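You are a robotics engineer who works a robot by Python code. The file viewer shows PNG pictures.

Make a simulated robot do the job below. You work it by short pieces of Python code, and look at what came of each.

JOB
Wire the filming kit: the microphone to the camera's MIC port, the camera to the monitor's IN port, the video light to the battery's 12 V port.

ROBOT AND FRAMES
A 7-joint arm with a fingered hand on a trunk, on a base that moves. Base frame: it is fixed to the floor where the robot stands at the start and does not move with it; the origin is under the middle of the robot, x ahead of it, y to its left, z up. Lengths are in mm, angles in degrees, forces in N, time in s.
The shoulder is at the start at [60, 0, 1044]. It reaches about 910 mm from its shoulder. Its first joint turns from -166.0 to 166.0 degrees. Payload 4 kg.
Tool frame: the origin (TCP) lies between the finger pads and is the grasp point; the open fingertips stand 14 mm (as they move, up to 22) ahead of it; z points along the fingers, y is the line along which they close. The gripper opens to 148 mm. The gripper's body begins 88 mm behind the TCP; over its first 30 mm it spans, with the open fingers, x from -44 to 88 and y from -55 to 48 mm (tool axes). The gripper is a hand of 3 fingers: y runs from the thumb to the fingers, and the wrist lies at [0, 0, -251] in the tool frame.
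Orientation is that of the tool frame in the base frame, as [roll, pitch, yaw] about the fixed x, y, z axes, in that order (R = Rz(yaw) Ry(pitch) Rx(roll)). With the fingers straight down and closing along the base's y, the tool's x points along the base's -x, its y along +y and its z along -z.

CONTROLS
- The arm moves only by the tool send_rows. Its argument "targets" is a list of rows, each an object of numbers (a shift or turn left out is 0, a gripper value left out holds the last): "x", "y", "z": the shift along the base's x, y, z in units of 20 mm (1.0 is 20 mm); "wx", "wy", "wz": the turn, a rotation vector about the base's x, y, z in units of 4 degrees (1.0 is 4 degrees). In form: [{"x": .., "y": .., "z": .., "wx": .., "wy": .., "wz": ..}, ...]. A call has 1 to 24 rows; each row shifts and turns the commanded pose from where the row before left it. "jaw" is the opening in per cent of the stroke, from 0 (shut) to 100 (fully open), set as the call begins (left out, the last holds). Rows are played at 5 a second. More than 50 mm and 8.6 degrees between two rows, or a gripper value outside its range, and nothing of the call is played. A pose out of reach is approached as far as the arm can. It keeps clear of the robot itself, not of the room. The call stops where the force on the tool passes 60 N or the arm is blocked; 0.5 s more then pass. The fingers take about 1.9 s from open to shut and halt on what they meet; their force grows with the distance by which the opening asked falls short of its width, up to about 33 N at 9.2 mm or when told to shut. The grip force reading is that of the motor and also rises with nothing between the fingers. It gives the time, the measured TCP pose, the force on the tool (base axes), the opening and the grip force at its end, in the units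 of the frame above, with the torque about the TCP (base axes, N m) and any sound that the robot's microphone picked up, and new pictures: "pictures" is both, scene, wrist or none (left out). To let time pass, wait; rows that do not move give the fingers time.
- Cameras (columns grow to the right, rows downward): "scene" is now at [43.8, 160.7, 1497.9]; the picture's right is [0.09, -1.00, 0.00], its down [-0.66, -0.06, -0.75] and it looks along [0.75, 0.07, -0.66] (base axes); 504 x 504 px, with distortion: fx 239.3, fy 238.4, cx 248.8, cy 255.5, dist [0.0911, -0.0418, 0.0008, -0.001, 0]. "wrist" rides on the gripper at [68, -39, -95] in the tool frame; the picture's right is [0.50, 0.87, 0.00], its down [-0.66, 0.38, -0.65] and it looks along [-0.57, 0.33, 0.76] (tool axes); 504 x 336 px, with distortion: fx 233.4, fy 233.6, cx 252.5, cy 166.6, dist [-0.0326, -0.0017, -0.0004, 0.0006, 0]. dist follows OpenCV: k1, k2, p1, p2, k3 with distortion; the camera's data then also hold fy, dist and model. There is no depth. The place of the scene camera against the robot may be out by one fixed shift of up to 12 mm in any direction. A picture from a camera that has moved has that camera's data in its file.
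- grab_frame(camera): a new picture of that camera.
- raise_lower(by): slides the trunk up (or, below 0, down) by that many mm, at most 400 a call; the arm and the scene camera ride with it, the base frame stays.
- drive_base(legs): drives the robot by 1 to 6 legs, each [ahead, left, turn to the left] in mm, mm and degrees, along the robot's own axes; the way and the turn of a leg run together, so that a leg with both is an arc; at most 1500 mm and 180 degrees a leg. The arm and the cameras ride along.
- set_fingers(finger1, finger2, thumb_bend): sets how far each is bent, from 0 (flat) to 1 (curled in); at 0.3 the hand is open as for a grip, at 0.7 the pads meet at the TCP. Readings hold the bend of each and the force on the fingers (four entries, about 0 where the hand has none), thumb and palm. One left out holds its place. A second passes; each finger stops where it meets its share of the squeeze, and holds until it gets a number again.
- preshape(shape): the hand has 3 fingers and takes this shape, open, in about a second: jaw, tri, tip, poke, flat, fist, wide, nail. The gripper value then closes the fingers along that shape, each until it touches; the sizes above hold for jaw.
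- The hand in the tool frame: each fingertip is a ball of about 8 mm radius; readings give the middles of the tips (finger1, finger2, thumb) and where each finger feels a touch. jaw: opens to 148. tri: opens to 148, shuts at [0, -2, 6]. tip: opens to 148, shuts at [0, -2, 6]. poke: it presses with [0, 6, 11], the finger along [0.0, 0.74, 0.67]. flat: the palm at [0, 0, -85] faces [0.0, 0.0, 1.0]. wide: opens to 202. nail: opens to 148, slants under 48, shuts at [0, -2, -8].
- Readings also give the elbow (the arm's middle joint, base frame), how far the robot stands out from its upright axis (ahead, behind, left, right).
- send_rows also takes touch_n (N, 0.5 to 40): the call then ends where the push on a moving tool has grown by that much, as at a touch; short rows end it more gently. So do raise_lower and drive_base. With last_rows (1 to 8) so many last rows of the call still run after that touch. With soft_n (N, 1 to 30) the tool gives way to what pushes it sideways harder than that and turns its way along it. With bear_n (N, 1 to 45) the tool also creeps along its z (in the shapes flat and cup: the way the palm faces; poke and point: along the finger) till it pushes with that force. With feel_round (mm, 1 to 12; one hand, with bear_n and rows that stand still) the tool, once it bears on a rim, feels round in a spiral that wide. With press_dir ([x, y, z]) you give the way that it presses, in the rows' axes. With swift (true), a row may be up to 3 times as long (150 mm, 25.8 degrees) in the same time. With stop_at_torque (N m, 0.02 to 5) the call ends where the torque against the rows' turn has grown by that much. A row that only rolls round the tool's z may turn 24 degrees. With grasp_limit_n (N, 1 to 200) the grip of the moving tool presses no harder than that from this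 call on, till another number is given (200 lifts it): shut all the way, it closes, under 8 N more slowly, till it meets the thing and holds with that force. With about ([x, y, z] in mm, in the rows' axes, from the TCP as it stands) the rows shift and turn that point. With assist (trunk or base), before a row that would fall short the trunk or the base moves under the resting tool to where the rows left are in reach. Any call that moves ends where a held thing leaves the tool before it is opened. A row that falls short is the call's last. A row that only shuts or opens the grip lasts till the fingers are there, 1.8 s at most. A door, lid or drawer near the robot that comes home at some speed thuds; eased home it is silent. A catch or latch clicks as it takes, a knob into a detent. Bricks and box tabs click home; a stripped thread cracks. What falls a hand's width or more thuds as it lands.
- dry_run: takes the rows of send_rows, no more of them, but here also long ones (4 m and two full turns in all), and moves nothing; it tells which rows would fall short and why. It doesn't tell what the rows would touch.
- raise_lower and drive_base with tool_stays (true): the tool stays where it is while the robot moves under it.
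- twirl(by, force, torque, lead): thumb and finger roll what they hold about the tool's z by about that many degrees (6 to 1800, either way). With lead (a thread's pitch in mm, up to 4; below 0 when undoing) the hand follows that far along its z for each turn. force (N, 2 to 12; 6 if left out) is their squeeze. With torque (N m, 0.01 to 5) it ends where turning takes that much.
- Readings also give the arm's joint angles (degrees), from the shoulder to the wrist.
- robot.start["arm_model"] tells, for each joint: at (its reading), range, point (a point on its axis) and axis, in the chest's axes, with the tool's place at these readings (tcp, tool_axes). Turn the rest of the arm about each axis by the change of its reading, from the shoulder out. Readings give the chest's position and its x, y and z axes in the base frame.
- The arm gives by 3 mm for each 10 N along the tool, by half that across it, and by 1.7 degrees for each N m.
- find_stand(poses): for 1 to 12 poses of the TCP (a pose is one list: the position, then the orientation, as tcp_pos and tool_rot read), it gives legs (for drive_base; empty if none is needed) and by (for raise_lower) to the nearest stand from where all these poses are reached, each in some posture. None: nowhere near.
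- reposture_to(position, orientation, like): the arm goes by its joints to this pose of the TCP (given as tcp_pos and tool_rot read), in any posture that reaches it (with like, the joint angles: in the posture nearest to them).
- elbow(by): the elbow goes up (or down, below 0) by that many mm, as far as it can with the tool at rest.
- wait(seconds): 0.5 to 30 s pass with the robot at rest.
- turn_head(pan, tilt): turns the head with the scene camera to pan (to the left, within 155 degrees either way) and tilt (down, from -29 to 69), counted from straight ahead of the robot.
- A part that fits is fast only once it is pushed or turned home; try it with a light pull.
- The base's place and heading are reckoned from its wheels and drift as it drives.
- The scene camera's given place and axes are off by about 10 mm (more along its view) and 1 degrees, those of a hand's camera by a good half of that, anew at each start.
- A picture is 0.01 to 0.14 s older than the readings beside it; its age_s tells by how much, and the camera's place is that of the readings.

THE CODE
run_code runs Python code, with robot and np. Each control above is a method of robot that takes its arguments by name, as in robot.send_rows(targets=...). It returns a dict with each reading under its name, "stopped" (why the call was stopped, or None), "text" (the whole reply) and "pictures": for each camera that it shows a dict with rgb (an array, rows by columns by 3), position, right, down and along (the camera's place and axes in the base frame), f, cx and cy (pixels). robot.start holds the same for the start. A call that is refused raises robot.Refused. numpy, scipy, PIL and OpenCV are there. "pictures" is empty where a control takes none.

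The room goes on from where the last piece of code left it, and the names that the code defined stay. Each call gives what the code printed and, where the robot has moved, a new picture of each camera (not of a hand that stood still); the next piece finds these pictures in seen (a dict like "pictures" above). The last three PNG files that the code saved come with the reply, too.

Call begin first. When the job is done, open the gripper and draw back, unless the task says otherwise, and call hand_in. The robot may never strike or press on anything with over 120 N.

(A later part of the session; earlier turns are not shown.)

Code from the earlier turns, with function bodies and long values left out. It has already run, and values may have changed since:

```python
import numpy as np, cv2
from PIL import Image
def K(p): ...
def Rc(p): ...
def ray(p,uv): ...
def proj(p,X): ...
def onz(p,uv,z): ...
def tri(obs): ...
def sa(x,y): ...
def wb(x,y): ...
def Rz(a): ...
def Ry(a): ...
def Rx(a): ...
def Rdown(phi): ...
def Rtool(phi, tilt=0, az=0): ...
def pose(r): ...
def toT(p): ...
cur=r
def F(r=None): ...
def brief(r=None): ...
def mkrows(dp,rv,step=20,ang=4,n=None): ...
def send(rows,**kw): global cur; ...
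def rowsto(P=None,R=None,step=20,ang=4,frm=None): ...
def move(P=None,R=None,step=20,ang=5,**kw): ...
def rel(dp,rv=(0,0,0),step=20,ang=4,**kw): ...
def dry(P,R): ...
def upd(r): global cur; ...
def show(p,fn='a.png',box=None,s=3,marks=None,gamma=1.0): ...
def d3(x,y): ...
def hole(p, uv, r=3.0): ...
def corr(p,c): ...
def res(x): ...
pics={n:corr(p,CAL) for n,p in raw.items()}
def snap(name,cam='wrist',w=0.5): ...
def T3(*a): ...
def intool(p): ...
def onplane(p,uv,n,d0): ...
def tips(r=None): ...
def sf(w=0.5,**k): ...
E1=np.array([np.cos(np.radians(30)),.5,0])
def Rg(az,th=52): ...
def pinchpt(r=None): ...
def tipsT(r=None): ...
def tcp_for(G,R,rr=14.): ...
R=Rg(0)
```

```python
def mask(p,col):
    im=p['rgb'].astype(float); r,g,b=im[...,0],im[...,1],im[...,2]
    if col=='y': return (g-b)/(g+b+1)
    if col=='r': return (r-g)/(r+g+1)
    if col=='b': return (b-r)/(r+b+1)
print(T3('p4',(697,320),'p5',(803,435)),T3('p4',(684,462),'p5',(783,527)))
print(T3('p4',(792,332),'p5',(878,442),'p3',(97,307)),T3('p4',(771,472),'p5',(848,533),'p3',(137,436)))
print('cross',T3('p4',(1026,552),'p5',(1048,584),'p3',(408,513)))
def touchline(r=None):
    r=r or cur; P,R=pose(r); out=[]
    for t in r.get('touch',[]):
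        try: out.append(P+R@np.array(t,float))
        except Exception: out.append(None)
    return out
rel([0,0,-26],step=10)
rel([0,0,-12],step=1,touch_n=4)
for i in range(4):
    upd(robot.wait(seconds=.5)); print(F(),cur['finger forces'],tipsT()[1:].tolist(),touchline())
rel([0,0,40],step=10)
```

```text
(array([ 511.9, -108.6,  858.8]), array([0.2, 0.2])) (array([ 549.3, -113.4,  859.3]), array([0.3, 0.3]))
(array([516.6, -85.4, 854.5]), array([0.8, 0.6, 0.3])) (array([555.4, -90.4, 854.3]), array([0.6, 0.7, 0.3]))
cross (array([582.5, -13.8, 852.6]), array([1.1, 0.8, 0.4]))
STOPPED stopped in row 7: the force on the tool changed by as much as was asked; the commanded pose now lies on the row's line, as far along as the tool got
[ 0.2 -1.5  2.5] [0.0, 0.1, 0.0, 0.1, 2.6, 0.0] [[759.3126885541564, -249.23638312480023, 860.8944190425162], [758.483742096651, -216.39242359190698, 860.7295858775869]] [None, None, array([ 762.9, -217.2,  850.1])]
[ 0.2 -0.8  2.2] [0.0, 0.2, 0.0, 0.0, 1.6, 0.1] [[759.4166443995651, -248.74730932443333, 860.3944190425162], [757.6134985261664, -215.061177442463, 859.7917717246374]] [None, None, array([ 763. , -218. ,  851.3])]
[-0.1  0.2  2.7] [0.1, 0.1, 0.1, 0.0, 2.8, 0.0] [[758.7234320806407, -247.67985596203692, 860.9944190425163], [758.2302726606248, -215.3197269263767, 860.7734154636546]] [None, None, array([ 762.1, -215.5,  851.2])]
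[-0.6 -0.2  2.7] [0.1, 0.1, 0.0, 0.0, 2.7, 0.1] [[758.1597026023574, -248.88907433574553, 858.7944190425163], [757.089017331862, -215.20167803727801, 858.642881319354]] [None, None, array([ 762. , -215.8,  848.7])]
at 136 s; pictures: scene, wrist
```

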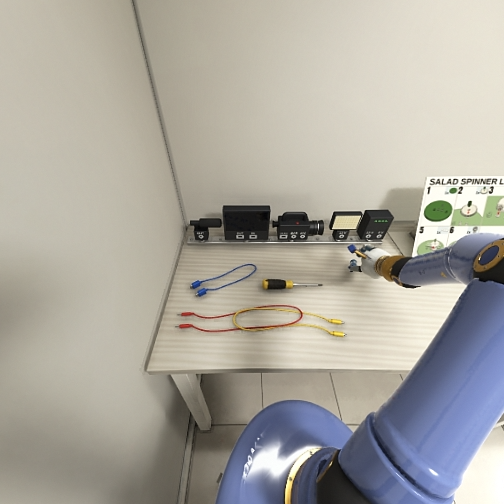

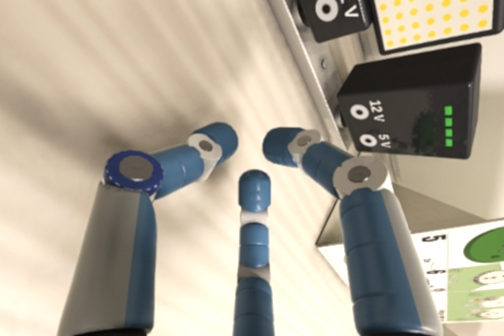

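```python
ZT=850.
def dirv(az): return np.array([np.cos(np.radians(az)),np.sin(np.radians(az)),0])
def goG(G,R,rr=14,**kw): return move(tcp_for(G,R,rr),R,**kw)
rel([0,0,50]); 
R=Rg(-95.5); G=np.array([552.7,-108.2,895])
dry(tcp_for(G+[0,0,40],R),R)
goG(G+[0,0,40],R,ang=6); brief()
goG(G,R,step=10); brief()
p=snap('y2a')
show(p,'a.png',marks=proj(p,[[553.4,-101.3,855.7],[550.9,-127.1,855.7]]));
```

```text
every row is in reach
fingertips at the last pose, as now bent (base frame): [[566.0, -2.0, 951.0], [548.0, 9.0, 934.0], [581.0, 14.0, 933.0]]
t141 stop: None P [ 553.3 -106.9  943.1] z [-0.06, -0.79, -0.61] F [0. 0. 0.] w 13.7 g 0.1 ff [0.0, 0.0, 0.0, 0.0, 0.0, 0.0] J [-61, 42, -61, 118, 160, -51, -6] 
t142 stop: None P [ 554.7 -106.9  904.1] z [-0.08, -0.78, -0.62] F [ 0.6 -0.1  0.6] w 13.7 g 0.1 ff [0.0, 0.1, 0.0, 0.0, 0.0, 0.0] J [-54, 43, -52, 118, 156, -49, 1]
at 143 s; pictures: scene, wrist, a.png
```

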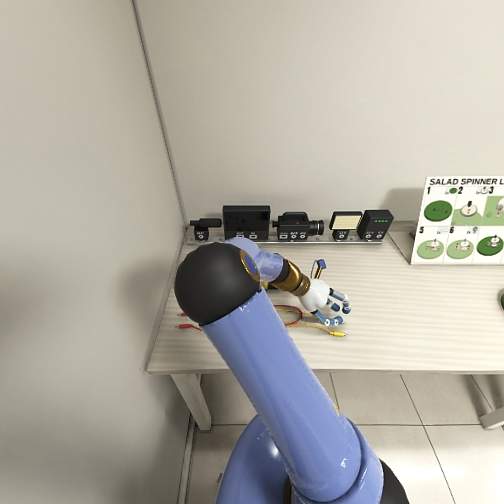

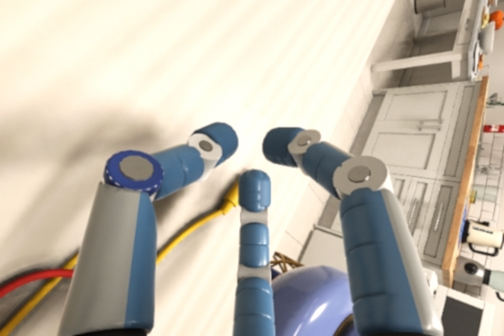

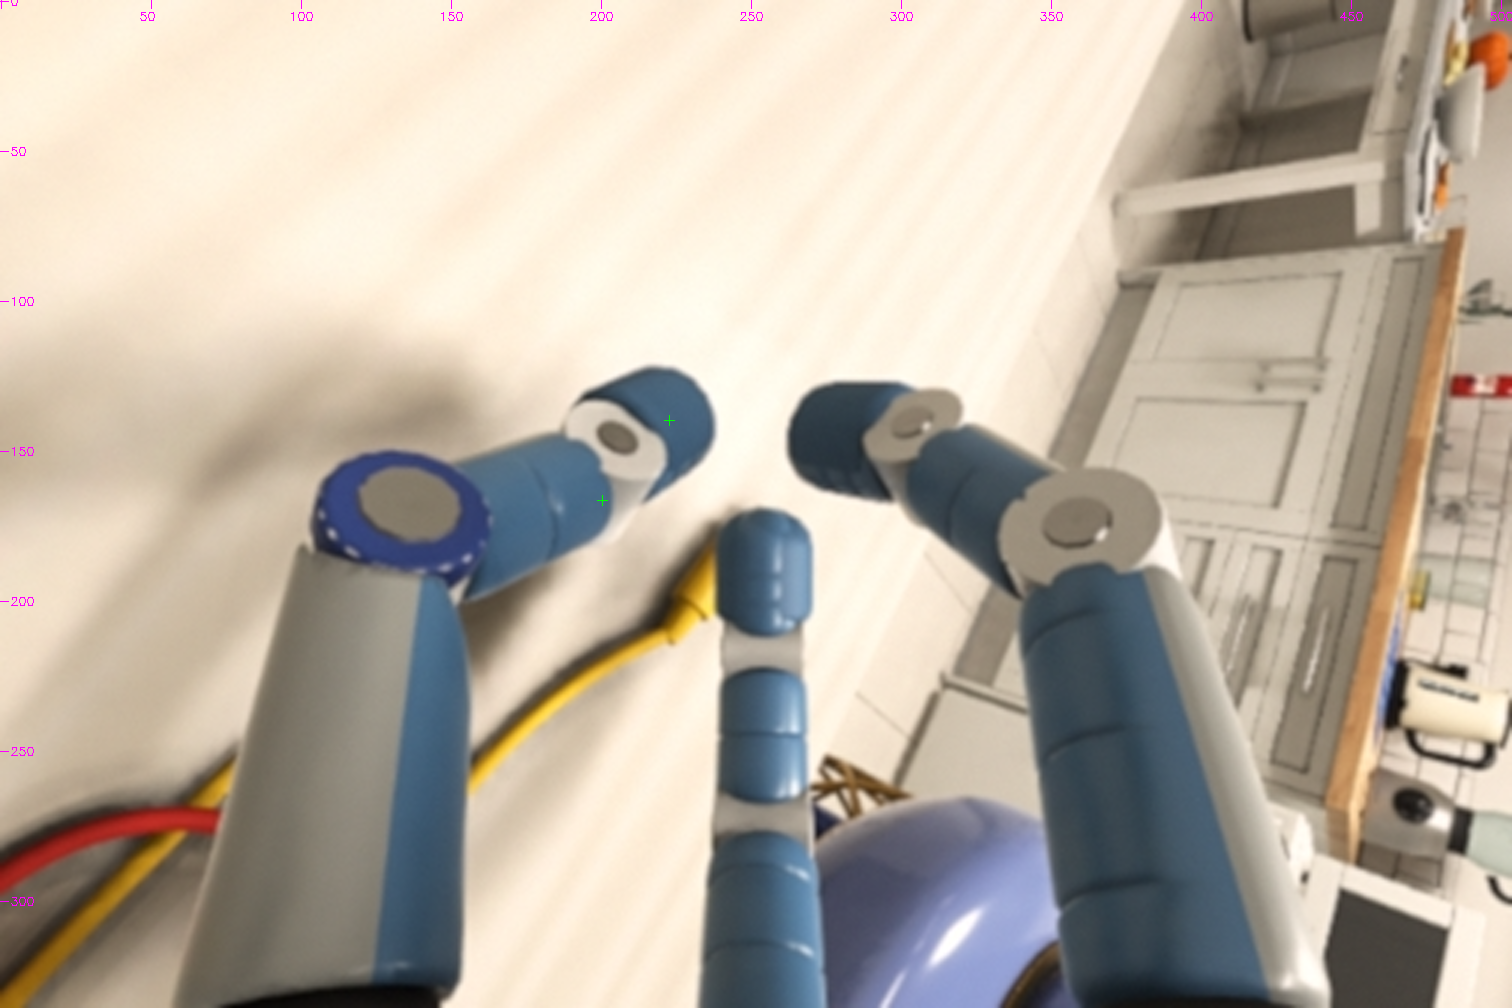

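```python
print(cur['elbow'])
rel([0,0,-20],step=10)
p=snap('y2b'); print(tipsT(),tips())
mk=[[553.4,-101.3,855.7],[550.9,-127.1,855.7],[550,-135.2,855.7],[514.7,-96.3,855.7],[516.1,-85.9,855.7]]
show(p,'a.png',(170,80,330,240),7,marks=proj(p,mk));
p=pics['y2a'];show(p,'b.png',(170,80,330,240),7,marks=proj(p,mk));
```

```text
[304.1, 251.5, 1273.9]
[[ 552.  -122.5  891.3]
 [ 537.1 -107.2  873.5]
 [ 570.1 -109.7  872.6]] [(14.1, 5.9), (18.7, 6.0), (19.0, 5.9)]
at 144 s; pictures: scene, wrist, a.png, b.png
```

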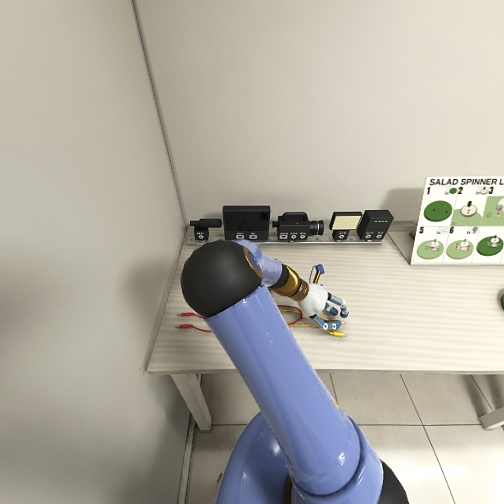

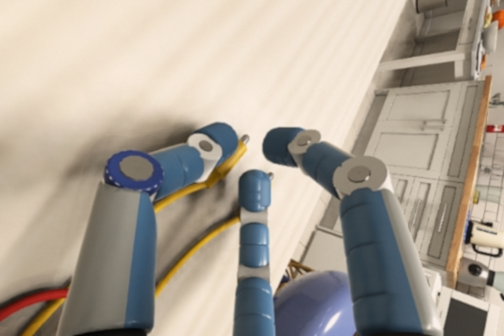

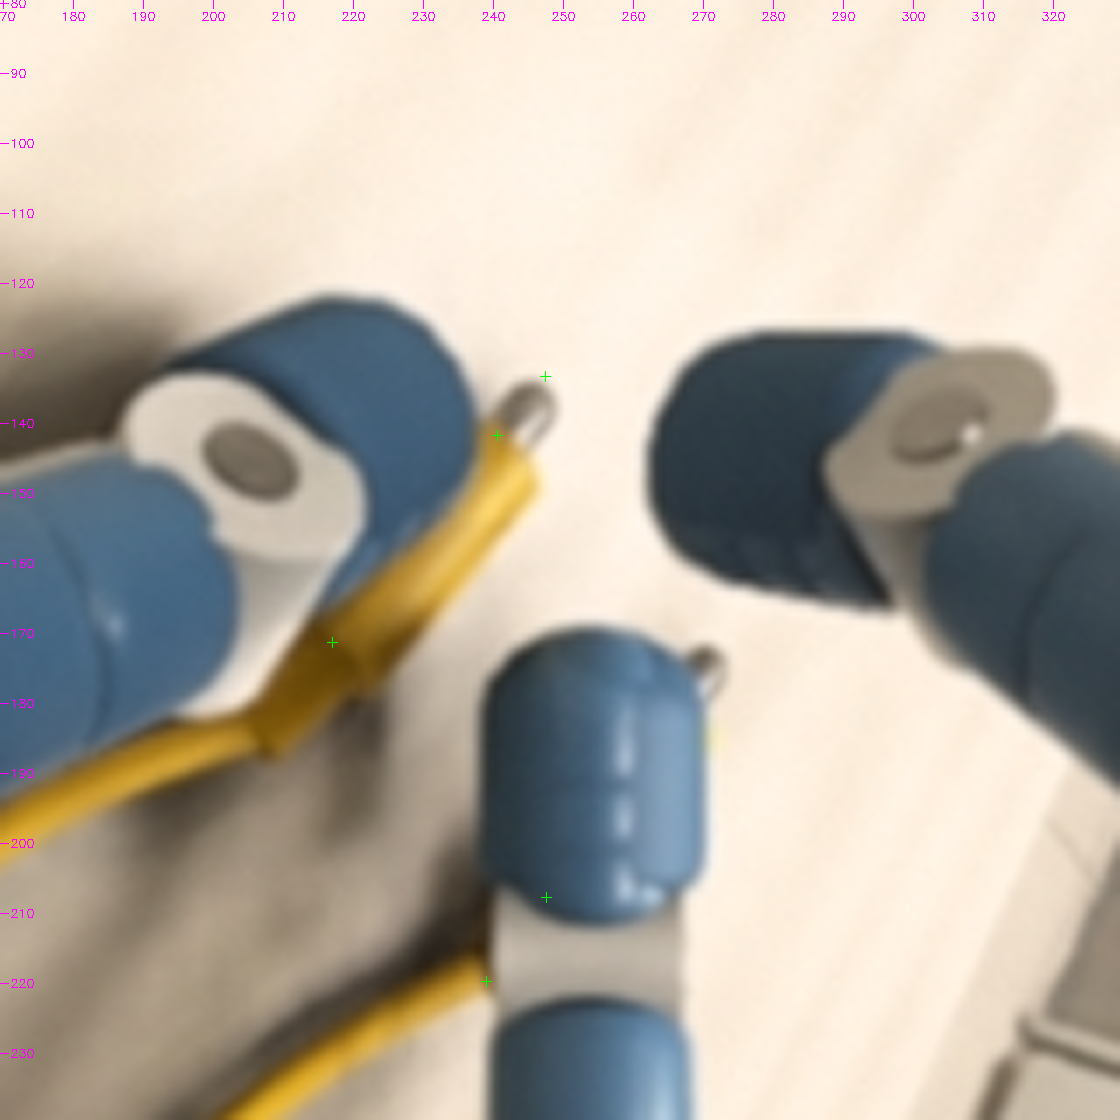

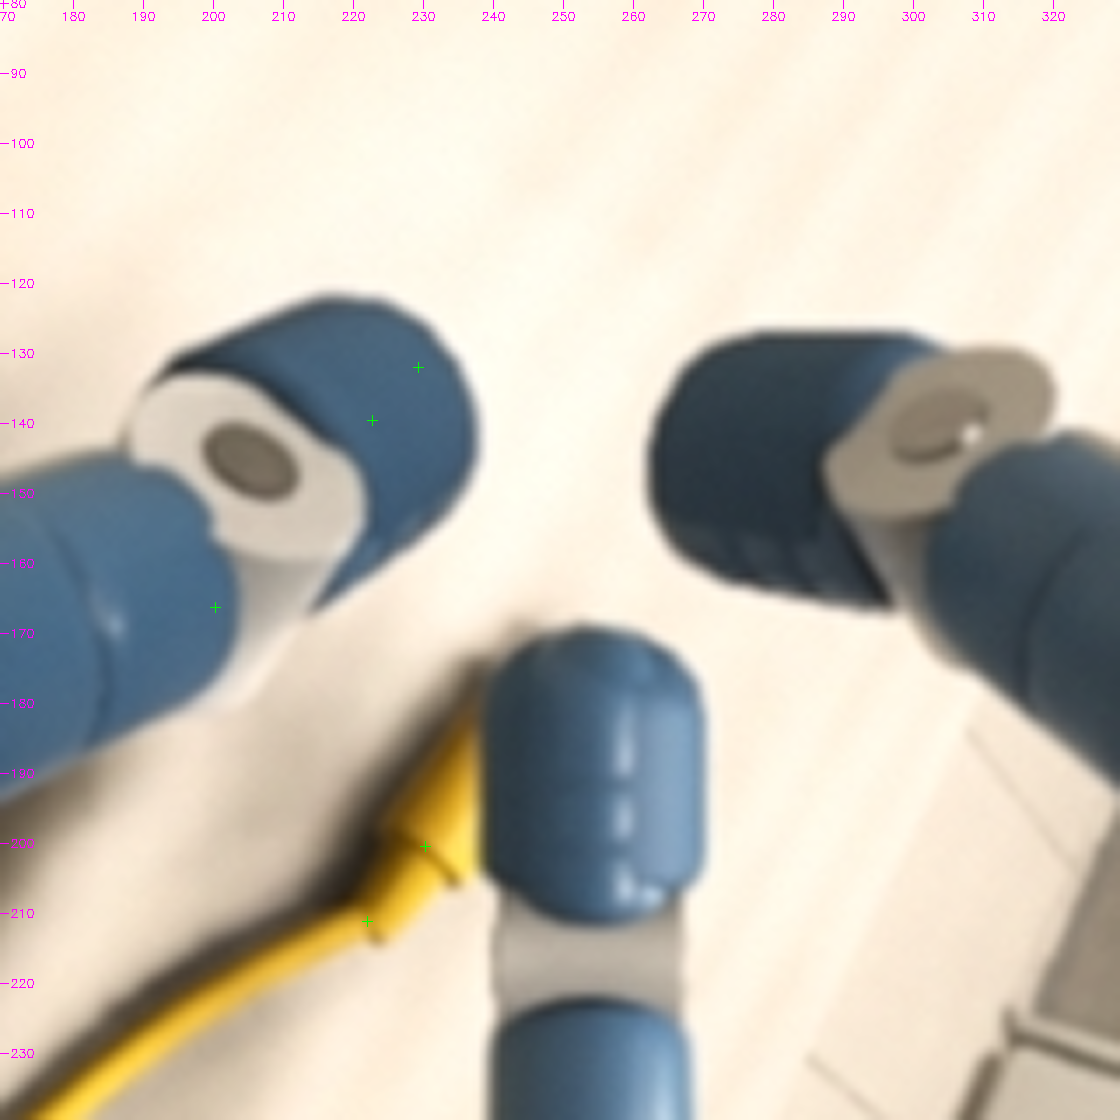

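```python
rel([-1.3,0,-9],step=3,touch_n=1.5); brief(); print(tipsT())
sf(finger2=.652,thumb_bend=.652)
rel([0,0,-8],step=1,touch_n=1.5); brief(); print(tipsT())
a=show(snap('t'),None,(190,90,310,210),6)
sf(finger2=.76,thumb_bend=.76); print(tipsT(),touchline(),F())
b=show(snap('t2'),None,(190,90,310,210),6)
Image.fromarray(np.hstack([a,b])).save('a.png'); print(cur['text'])
```

```text
t146 stop: None P [ 551.4 -108.7  876.5] z [-0.08, -0.78, -0.62] F [0.4 0.4 0.9] w 13.7 g 0.1 ff [0.1, 0.0, 0.0, 0.0, 0.0, 0.1] J [-46, 42, -41, 118, 148, -48, 11] 
[[ 549.8 -122.   884. ]
 [ 534.8 -106.6  866.2]
 [ 567.9 -109.2  865.3]]
{'finger2': 0.652, 'thumb_bend': 0.652} bend [0.67, 0.65, 0.66] tips(r,z) [(14.1, 5.9), (17.5, 6.0), (17.0, 5.7)] w 11.7 g 0.0 [0.0, 0.0, 0.0, 0.0, 0.0, 0.0] fingers
STOPPED stopped in row 8: the force on the tool changed by as much as was asked; the commanded pose now lies on the row's line, as far along as the tool got
t149 stop: stopped in row 8: the force on the tool changed by as much as was asked; the commanded pose now lies on the row's line, as far along as the tool got P [ 551.7 -107.4  870.4] z [-0.08, -0.78, -0.62] F [-0.4 -0.3  0.5] w 12.5 g 0.2 ff [0.0, 0.1, 0.0, 0.0, 0.4, 0.0] J [-44, 42, -38, 118, 146, -49, 14] 
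[[ 550.1 -120.6  877.9]
 [ 536.4 -105.4  860.2]
 [ 567.9 -107.   859.8]]
{'finger2': 0.76, 'thumb_bend': 0.76} bend [0.66, 0.73, 0.71] tips(r,z) [(14.5, 5.9), (6.3, 0.1), (3.8, 2.9)] w 2.1 g 0.1 [0.0, 0.0, 0.0, 0.0, 0.0, 0.1] fingers
[[ 550.9 -121.8  877.6]
 [ 546.3 -109.6  872.1]
 [ 555.1 -109.5  866.4]] [] [ 0.  -0.2 -0.2]
time: 152.0
tcp_pos: [562.5, 8.9, 869.9]
tool_rot: [147.1, -42.7, -40.2]
ft_force: [-0.4, 0.2, 0.9]
mean force: [0.04, 0.2, 0.38]
ft_torque: [-0.01, -0.02, -0.02]
width: 2.1
grip_force: 0.1
shape: fingers
bend: [0.66, 0.73, 0.71]
finger forces: [0.0, 0.1, 0.1, 0.0, 0.0, 0.0]
fingertips: [[12.6, 7.1, 5.9], [-0.3, 6.3, 0.1], [-0.3, -3.8, 2.9]]
joint angles: [-43.7, 42.0, -37.7, 118.3, 145.6, -48.7, 13.6]
elbow: [332.3, 229.9, 1277.7]
trunk travel left (down, up): [-479.0, 111.0]
robot x, y, heading: [119.7, 23.4, 12.0]
stands out: [533.0, 337.0, 329.0, 293.0]
chest position: [117.4, 24.7, 1043.5]
chest axes: [[0.9781, 0.2081, -0.0001], [-0.2081, 0.9781, -0.0001], [0.0, 0.0001, 1.0]]
head pan, tilt: [0.0, 45.0]
at 152 s; pictures: scene, wrist, a.png
```

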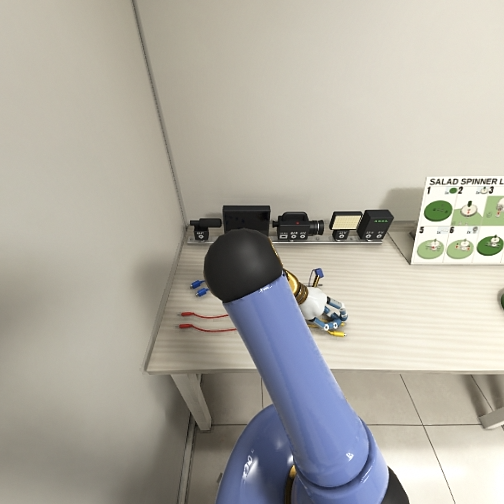

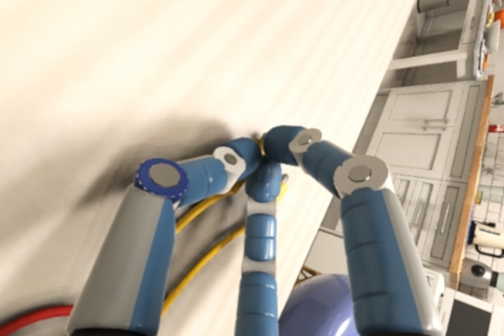

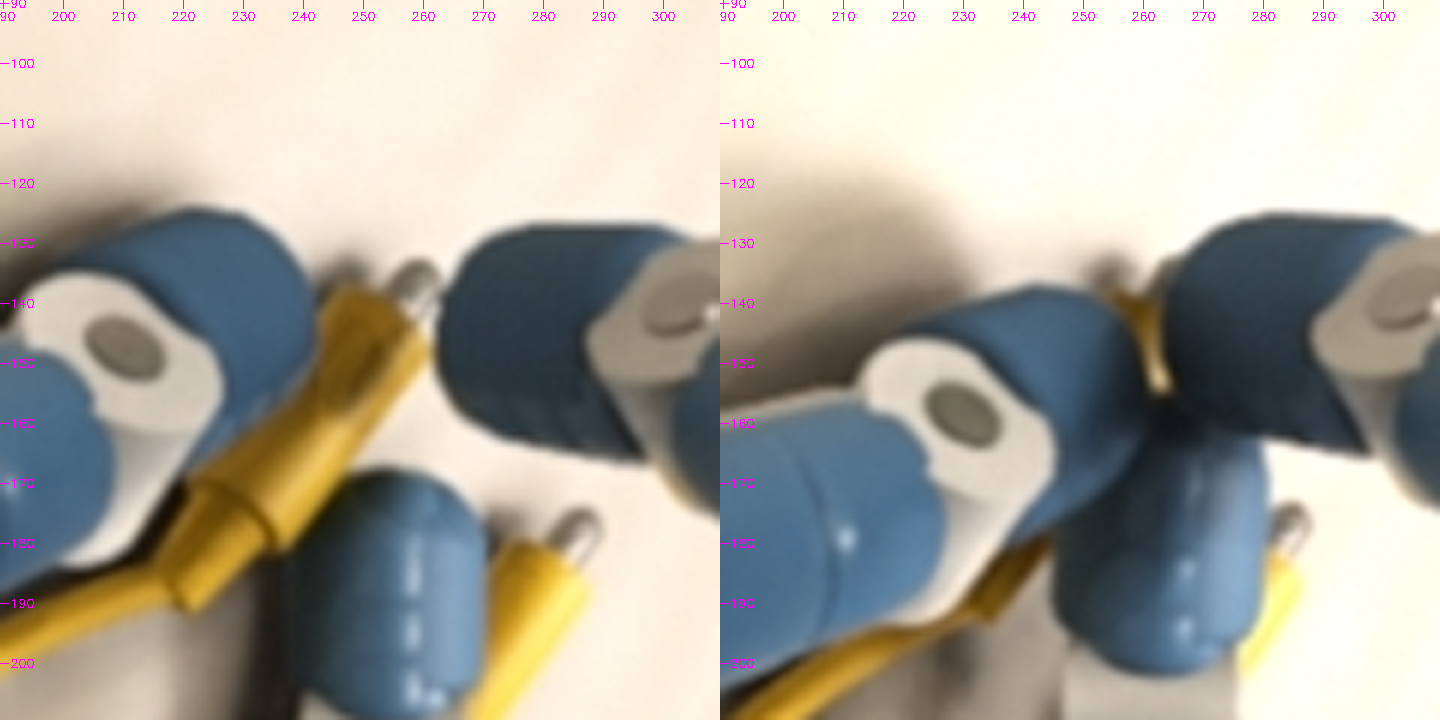

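```python
rel([0,0,4],step=4)
sf(finger2=.645,thumb_bend=.645)
rel([0,0,-8],step=1,touch_n=1.5); brief(); print(tipsT())
ims=[]
for b in [.66,.67,.68,.69,.70]:
    sf(finger2=b,thumb_bend=b,w=0); print(np.round(tipsT()[1:],1).tolist(),[None if t is None else np.round(t,1).tolist() for t in touchline()],F())
    ims.append(show(snap('t',w=0),None,(200,110,290,200),5))
Image.fromarray(np.vstack([np.hstack(ims[:3]),np.hstack(ims[2:])])).save('a.png')
```

```text
{'finger2': 0.645, 'thumb_bend': 0.645} bend [0.67, 0.61, 0.64] tips(r,z) [(13.6, 6.2), (23.3, 8.2), (19.0, 6.6)] w 13.8 g 3.1 [0.0, 5.9, 0.1, 0.0, 0.1, 0.0] fingers
STOPPED stopped in row 3: the force on the tool changed by as much as was asked; the commanded pose now lies on the row's line, as far along as the tool got
t155 stop: stopped in row 3: the force on the tool changed by as much as was asked; the commanded pose now lies on the row's line, as far along as the tool got P [ 550.9 -108.4  876. ] z [-0.08, -0.78, -0.61] F [-2.5  0.   5.6] w 13.8 g 2.7 ff [0.0, 5.7, 0.1, 0.1, 0.1, 0.0] J [-44, 41, -38, 118, 146, -50, 13] 
[[ 550.6 -121.7  882.9]
 [ 534.1 -104.1  859.6]
 [ 567.2 -109.3  864.2]]
{'finger2': 0.66, 'thumb_bend': 0.66} bend [0.67, 0.66, 0.66] tips(r,z) [(13.6, 6.2), (15.9, 5.6), (15.2, 6.0)] w 10.3 g 0.0 [0.0, 0.1, 0.1, 0.0, 0.1, 0.0] fingers
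[[540.5, -106.1, 863.4], [565.0, -110.2, 864.9]] [] [-0.8  0.2  1.9]
{'finger2': 0.67, 'thumb_bend': 0.67} bend [0.67, 0.67, 0.67] tips(r,z) [(13.6, 6.2), (13.1, 5.8), (13.1, 6.2)] w 8.6 g 0.1 [0.1, 0.1, 0.0, 0.0, 0.1, 0.1] fingers
[[541.5, -108.2, 865.7], [563.3, -111.1, 866.0]] [] [-0.  -0.2  0.1]
{'finger2': 0.68, 'thumb_bend': 0.68} bend [0.67, 0.68, 0.68] tips(r,z) [(13.6, 6.2), (12.2, 5.1), (11.4, 4.7)] w 7.0 g 0.1 [0.0, 0.1, 0.0, 0.0, 0.0, 0.0] fingers
[[541.6, -108.7, 867.4], [562.0, -110.5, 867.7]] [] [-0.1  0.1  0.2]
{'finger2': 0.69, 'thumb_bend': 0.69} bend [0.67, 0.69, 0.69] tips(r,z) [(13.6, 6.2), (11.0, 6.6), (9.7, 5.7)] w 5.5 g 0.1 [0.1, 0.2, 0.0, 0.0, 0.0, 0.0] fingers
[[542.6, -110.1, 866.6], [560.5, -111.7, 867.9]] [] [ 0.  -0.1  0.1]
{'finger2': 0.7, 'thumb_bend': 0.7} bend [0.67, 0.7, 0.7] tips(r,z) [(13.6, 6.2), (9.2, 5.8), (7.4, 5.8)] w 4.8 g 0.1 [0.1, 0.0, 0.1, 0.0, 0.0, 0.0] fingers
[[543.7, -110.7, 868.5], [558.4, -112.3, 868.7]] [] [-0.1  0.3 -0.1]
at 160 s; pictures: scene, wrist, a.png
```

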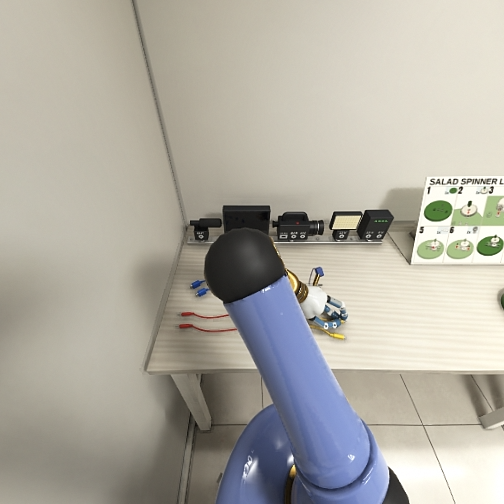

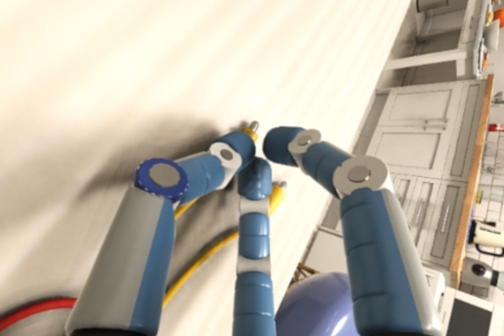

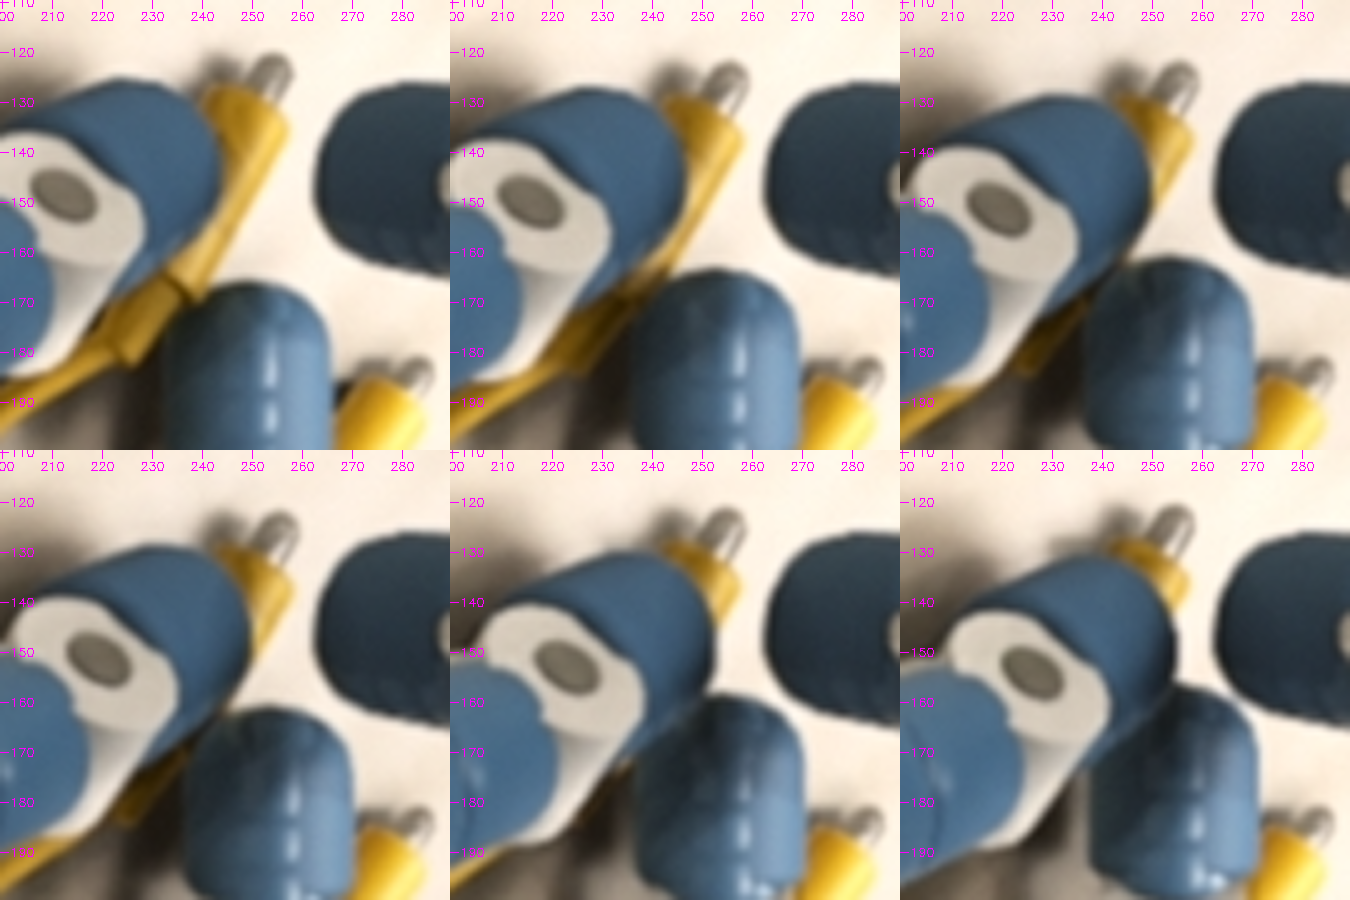

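```python
rel([0,0,10],step=5)
sf(finger2=.64,thumb_bend=.64,w=1)
rel([0,0,-8],step=2)
p=snap('y2c'); print(tipsT())
def plugmarks(G,az,z,kind):
    L={'y':(26,9,11,5.75),'r':(26,13,11,4.75),'b':(26,10,10,10)}[kind]; a=dirv(az); G=np.array([G[0],G[1],z])
    return [G,G+a*L[1],G-a*L[0],G-a*(L[0]+L[2])]
show(p,'a.png',(190,90,310,210),9,marks=proj(p,plugmarks([550.9,-127.1],-95.5,855.7,'y')));
```

```text
{'finger2': 0.64, 'thumb_bend': 0.64} bend [0.67, 0.64, 0.65] tips(r,z) [(13.6, 6.2), (19.1, 6.0), (18.7, 6.7)] w 13.8 g 0.1 [0.1, 0.0, 0.1, 0.0, 0.1, 0.0] fingers
[[ 551.9 -122.1  884. ]
 [ 535.5 -106.3  866.4]
 [ 568.3 -109.7  865.4]]
at 164 s; pictures: scene, wrist, a.png
```

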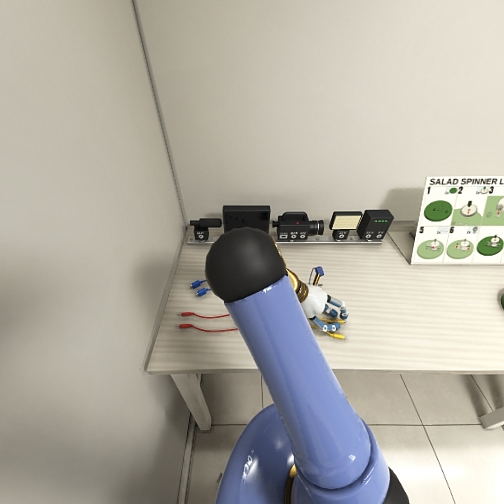

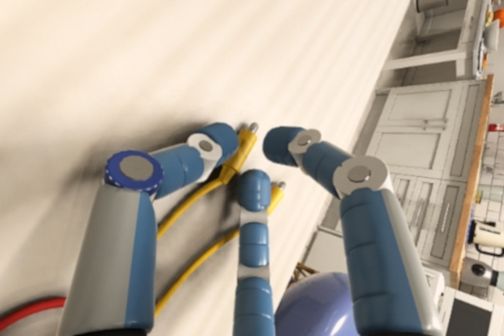

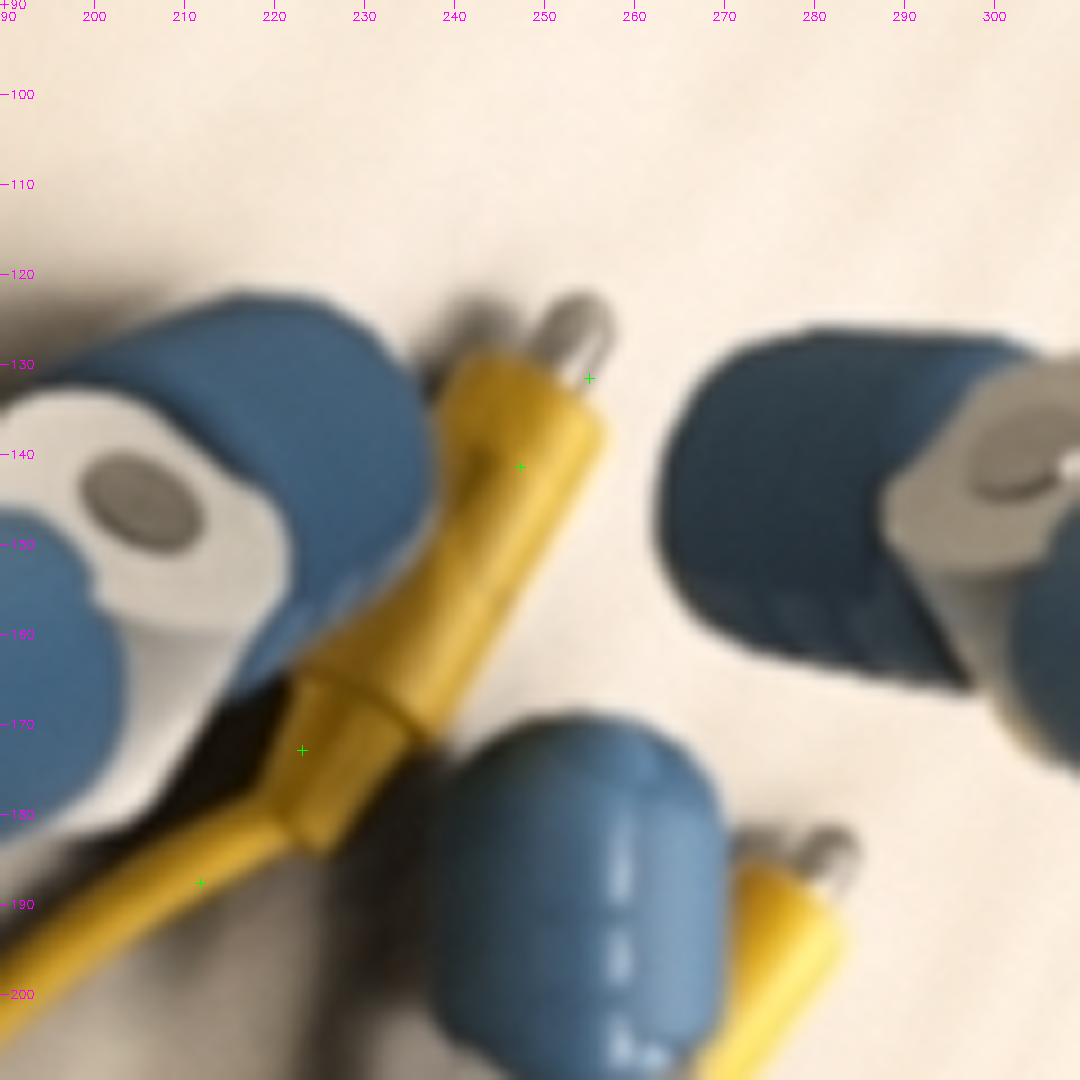

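```python
p=pics['y2c']; A=onz(p,(222,181),855.7); B=onz(p,(253.5,126.5),855.7); a=(B-A)/np.linalg.norm(B-A); az=np.degrees(np.arctan2(a[1],a[0])); print(A,B,np.linalg.norm(B-A),az)
G=B-a*(6.2+18); print(G,pinchpt())
R=Rg(az); G[2]=867
goG(G,R,rr=17,step=3,ang=3); print(tipsT())
sf(finger2=.652,thumb_bend=.652)
rel([0,0,-10],step=1,touch_n=2); brief(); print(tipsT())
ims=[show(snap('t',w=0),None,(200,110,290,200),5)]
for b in [.662,.672,.682,.692,.702]:
    sf(finger2=b,thumb_bend=b,w=0); 
    rel([0,0,-.7]); print('   ',cur['finger forces'],np.round(tipsT()[1:],1).tolist(),[None if t is None else np.round(t,1).tolist() for t in touchline()],F())
    ims.append(show(snap('t',w=0),None,(200,110,290,200),5))
Image.fromarray(np.vstack([np.hstack(ims[:3]),np.hstack(ims[3:])])).save('a.png')
```

```text
[550.9 -97.1 855.7] [ 553.2 -137.6  855.7] 40.50841227095664 -86.77969705505761
[ 551.8 -113.4  855.7] [ 551.9 -108.   865.9]
[[ 553.2 -126.4  884.3]
 [ 534.6 -113.4  866.7]
 [ 567.5 -111.7  865.6]]
{'finger2': 0.652, 'thumb_bend': 0.652} bend [0.67, 0.65, 0.66] tips(r,z) [(13.6, 6.2), (17.3, 6.3), (17.5, 5.7)] w 12.0 g 0.1 [0.0, 0.0, 0.1, 0.0, 0.1, 0.1] fingers
STOPPED stopped in row 9: the force on the tool changed by as much as was asked; the commanded pose now lies on the row's line, as far along as the tool got
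t169 stop: stopped in row 9: the force on the tool changed by as much as was asked; the commanded pose now lies on the row's line, as far along as the tool got P [ 550.9 -113.8  869.5] z [0.04, -0.79, -0.62] F [ 0.5 -0.3  1.4] w 12.4 g 0.6 ff [0.1, 0.0, 0.0, 0.1, 1.2, 0.0] J [-47, 40, -40, 125, 137, -41, 17] 
[[ 552.5 -127.   876.4]
 [ 536.  -114.   858.6]
 [ 566.2 -111.7  858.1]]
{'finger2': 0.662, 'thumb_bend': 0.662} bend [0.67, 0.67, 0.64] tips(r,z) [(13.6, 6.2), (14.1, 5.6), (17.3, 6.4)] w 12.2 g 0.2 [0.1, 0.0, 0.0, 0.0, 0.6, 0.0] fingers
    [0.0, 0.6, 0.0, 0.1, 0.6, 0.0] [[537.1, -114.4, 859.1], [562.3, -114.7, 859.3]] [None, [544.2, -114.9, 857.1], [555.8, -114.9, 858.0]] [-0.1  0.4 -0.1]
{'finger2': 0.672, 'thumb_bend': 0.672} bend [0.67, 0.66, 0.69] tips(r,z) [(13.6, 6.2), (17.1, 4.9), (12.1, 7.1)] w 7.6 g 1.2 [0.0, 1.4, 0.1, 0.0, 0.9, 0.0] fingers
    [0.1, 1.4, 0.0, 0.0, 6.7, 0.0] [[543.5, -115.7, 864.3], [565.3, -111.2, 859.0]] [None, [548.9, -115.3, 860.3], [563.6, -114.9, 851.9]] [0.3 2.4 5.4]
{'finger2': 0.682, 'thumb_bend': 0.682} bend [0.67, 0.68, 0.68] tips(r,z) [(13.6, 6.2), (13.1, 4.8), (13.5, 7.2)] w 8.9 g 3.3 [0.1, 4.8, 0.0, 0.0, 2.9, 0.1] fingers
    [0.0, 1.8, 0.0, 0.0, 4.3, 0.0] [[539.6, -114.0, 860.8], [561.1, -114.9, 862.0]] [None, [545.3, -113.0, 857.2], [556.4, -114.9, 858.9]] [ 1.4 -0.5  4.3]
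{'finger2': 0.692, 'thumb_bend': 0.692} bend [0.67, 0.7, 0.66] tips(r,z) [(13.6, 6.2), (10.9, 5.6), (12.9, 5.5)] w 8.1 g 1.3 [0.0, 2.5, 0.0, 0.1, 0.1, 0.0] fingers
    [0.0, 0.6, 0.0, 0.1, 0.8, 0.1] [[541.3, -121.2, 867.0], [559.1, -116.2, 860.7]] [None, [546.5, -122.0, 862.0], [552.9, -118.5, 857.4]] [0.8 1.  0.6]
{'finger2': 0.702, 'thumb_bend': 0.702} bend [0.67, 0.69, 0.69] tips(r,z) [(13.6, 6.2), (9.9, 7.0), (10.4, 5.8)] w 6.0 g 9.0 [0.1, 12.0, 0.0, 0.0, 5.0, 0.0] fingers
    [0.0, 13.0, 0.0, 0.0, 5.5, 0.0] [[539.9, -118.8, 863.8], [558.3, -115.0, 861.8]] [None, [544.1, -119.6, 858.1], [553.8, -116.5, 858.6]] [-5.1 -0.5 10.4]
at 178 s; pictures: scene, wrist, a.png
```

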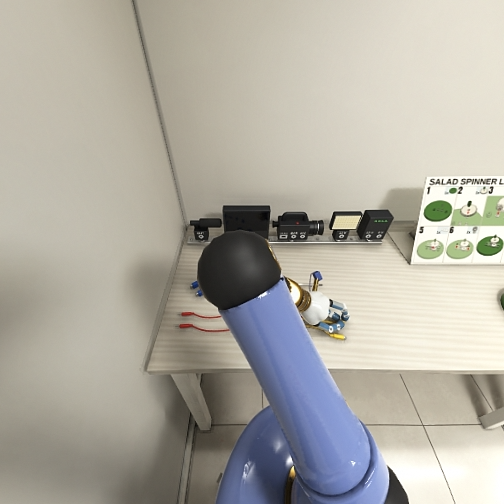

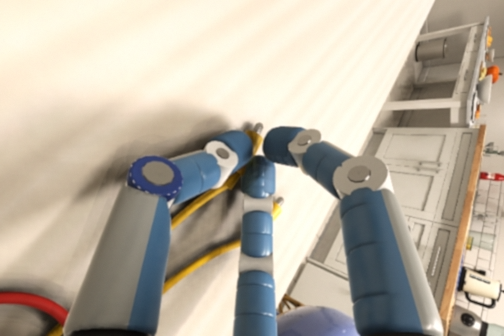

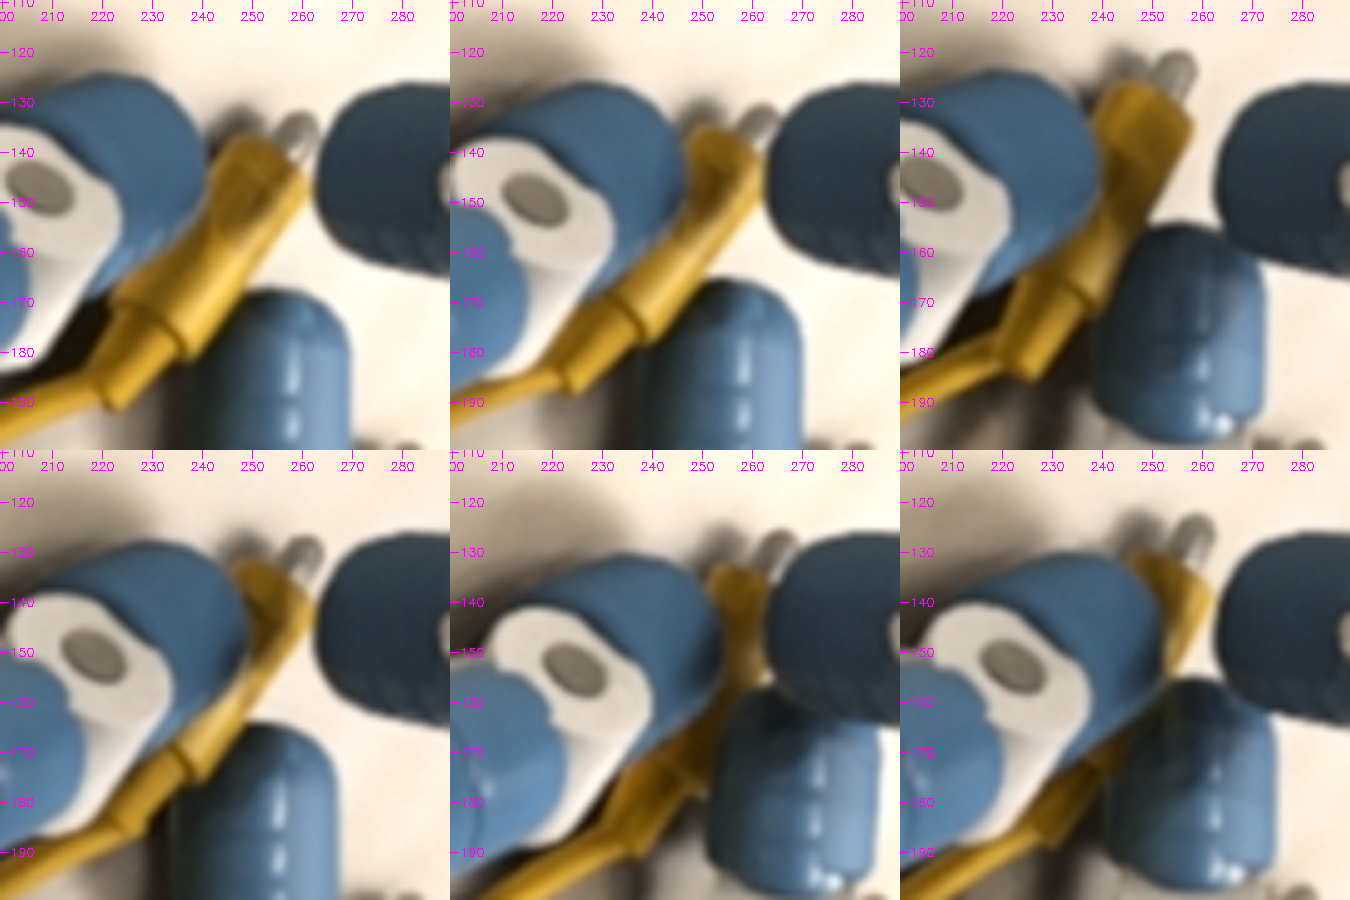

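```python
def st():
    print('   ff',cur['finger forces'],'g',cur['grip_force'],'w',cur['width'],'tips',np.round(cur['fingertips'],1).tolist(),'F',F(),'touch',cur.get('touch'))
ims=[]
for i in range(3):
    rel([0,0,2.5],step=1.25); st(); ims.append(show(snap('t',w=0),None,(200,110,290,200),5))
Image.fromarray(np.hstack(ims)).save('a.png')
```

```text
ff [0.0, 11.0, 0.1, 0.0, 6.1, 0.0] g 8.2 w 3.0 tips [[12.2, 6.0, 6.2], [-10.0, 7.1, 6.5], [-0.4, -6.8, 6.3]] F [-2.8 -1.7  7.2] touch [None, [-10.8, 2.3, 8.9], [-5.0, -5.8, 9.2]]
   ff [0.1, 10.0, 0.1, 0.0, 6.6, 0.0] g 8.0 w 4.5 tips [[12.2, 6.0, 6.2], [-11.3, 5.0, 6.9], [-0.1, -8.3, 5.8]] F [-1.7 -1.   5.4] touch [None, [-11.0, -1.4, 9.5], [-4.5, -7.7, 12.2]]
   ff [0.0, 9.1, 0.1, 0.0, 7.5, 0.0] g 8.4 w 4.8 tips [[12.2, 6.0, 6.2], [-13.1, 2.9, 6.2], [0.0, -8.6, 5.5]] F [-0.7 -0.8  2.5] touch [None, [-11.9, -3.5, 10.8], [-4.7, -9.9, 12.8]]
at 180 s; pictures: scene, wrist, a.png
```

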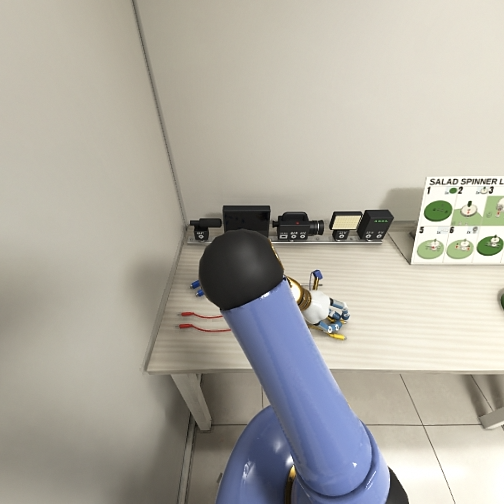

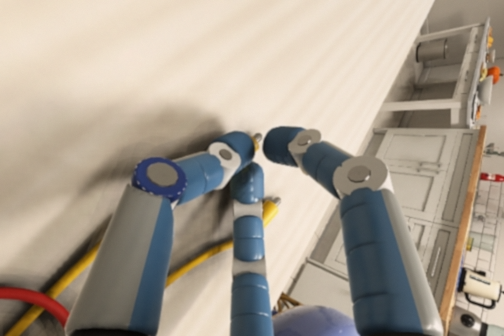

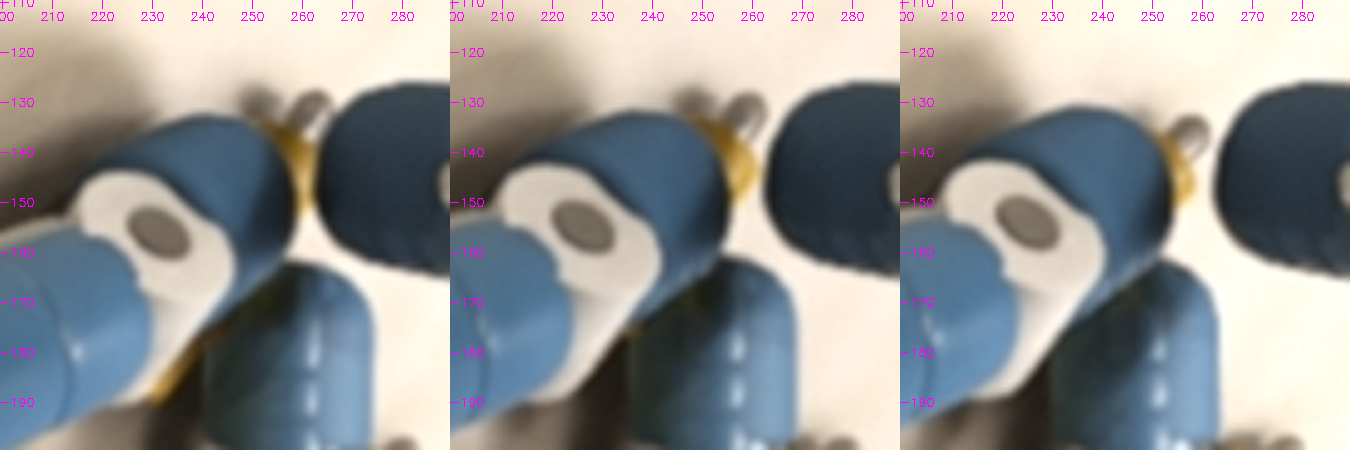

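```python
ims=[]
for i in range(3):
    rel([0,0,3],step=1.5); st(); ims.append(show(snap('t',w=0),None,(200,110,290,200),5))
Image.fromarray(np.hstack(ims)).save('a.png')
```

```text
STOPPED stopped in row 2: the held thing left the tool; the commanded pose is now the measured one
   ff [0.0, 0.0, 0.0, 0.1, 0.1, 0.0] g 0.1 w 4.5 tips [[12.2, 6.0, 6.2], [-8.9, 4.2, 7.4], [-0.2, -8.2, 5.8]] F [-0.1 -0.1 -0.2] touch None
   ff [0.1, 0.0, 0.0, 0.1, 0.0, 0.1] g 0.0 w 4.6 tips [[12.2, 6.0, 6.2], [-8.9, 4.2, 7.4], [-0.2, -8.2, 5.8]] F [-0.1  0.1 -0.2] touch None
   ff [0.0, 0.0, 0.0, 0.0, 0.1, 0.0] g 0.1 w 4.6 tips [[12.2, 6.0, 6.2], [-8.9, 4.2, 7.4], [-0.2, -8.2, 5.8]] F [ 0.2 -0.  -0.4] touch None
at 183 s; pictures: scene, wrist, a.png
```

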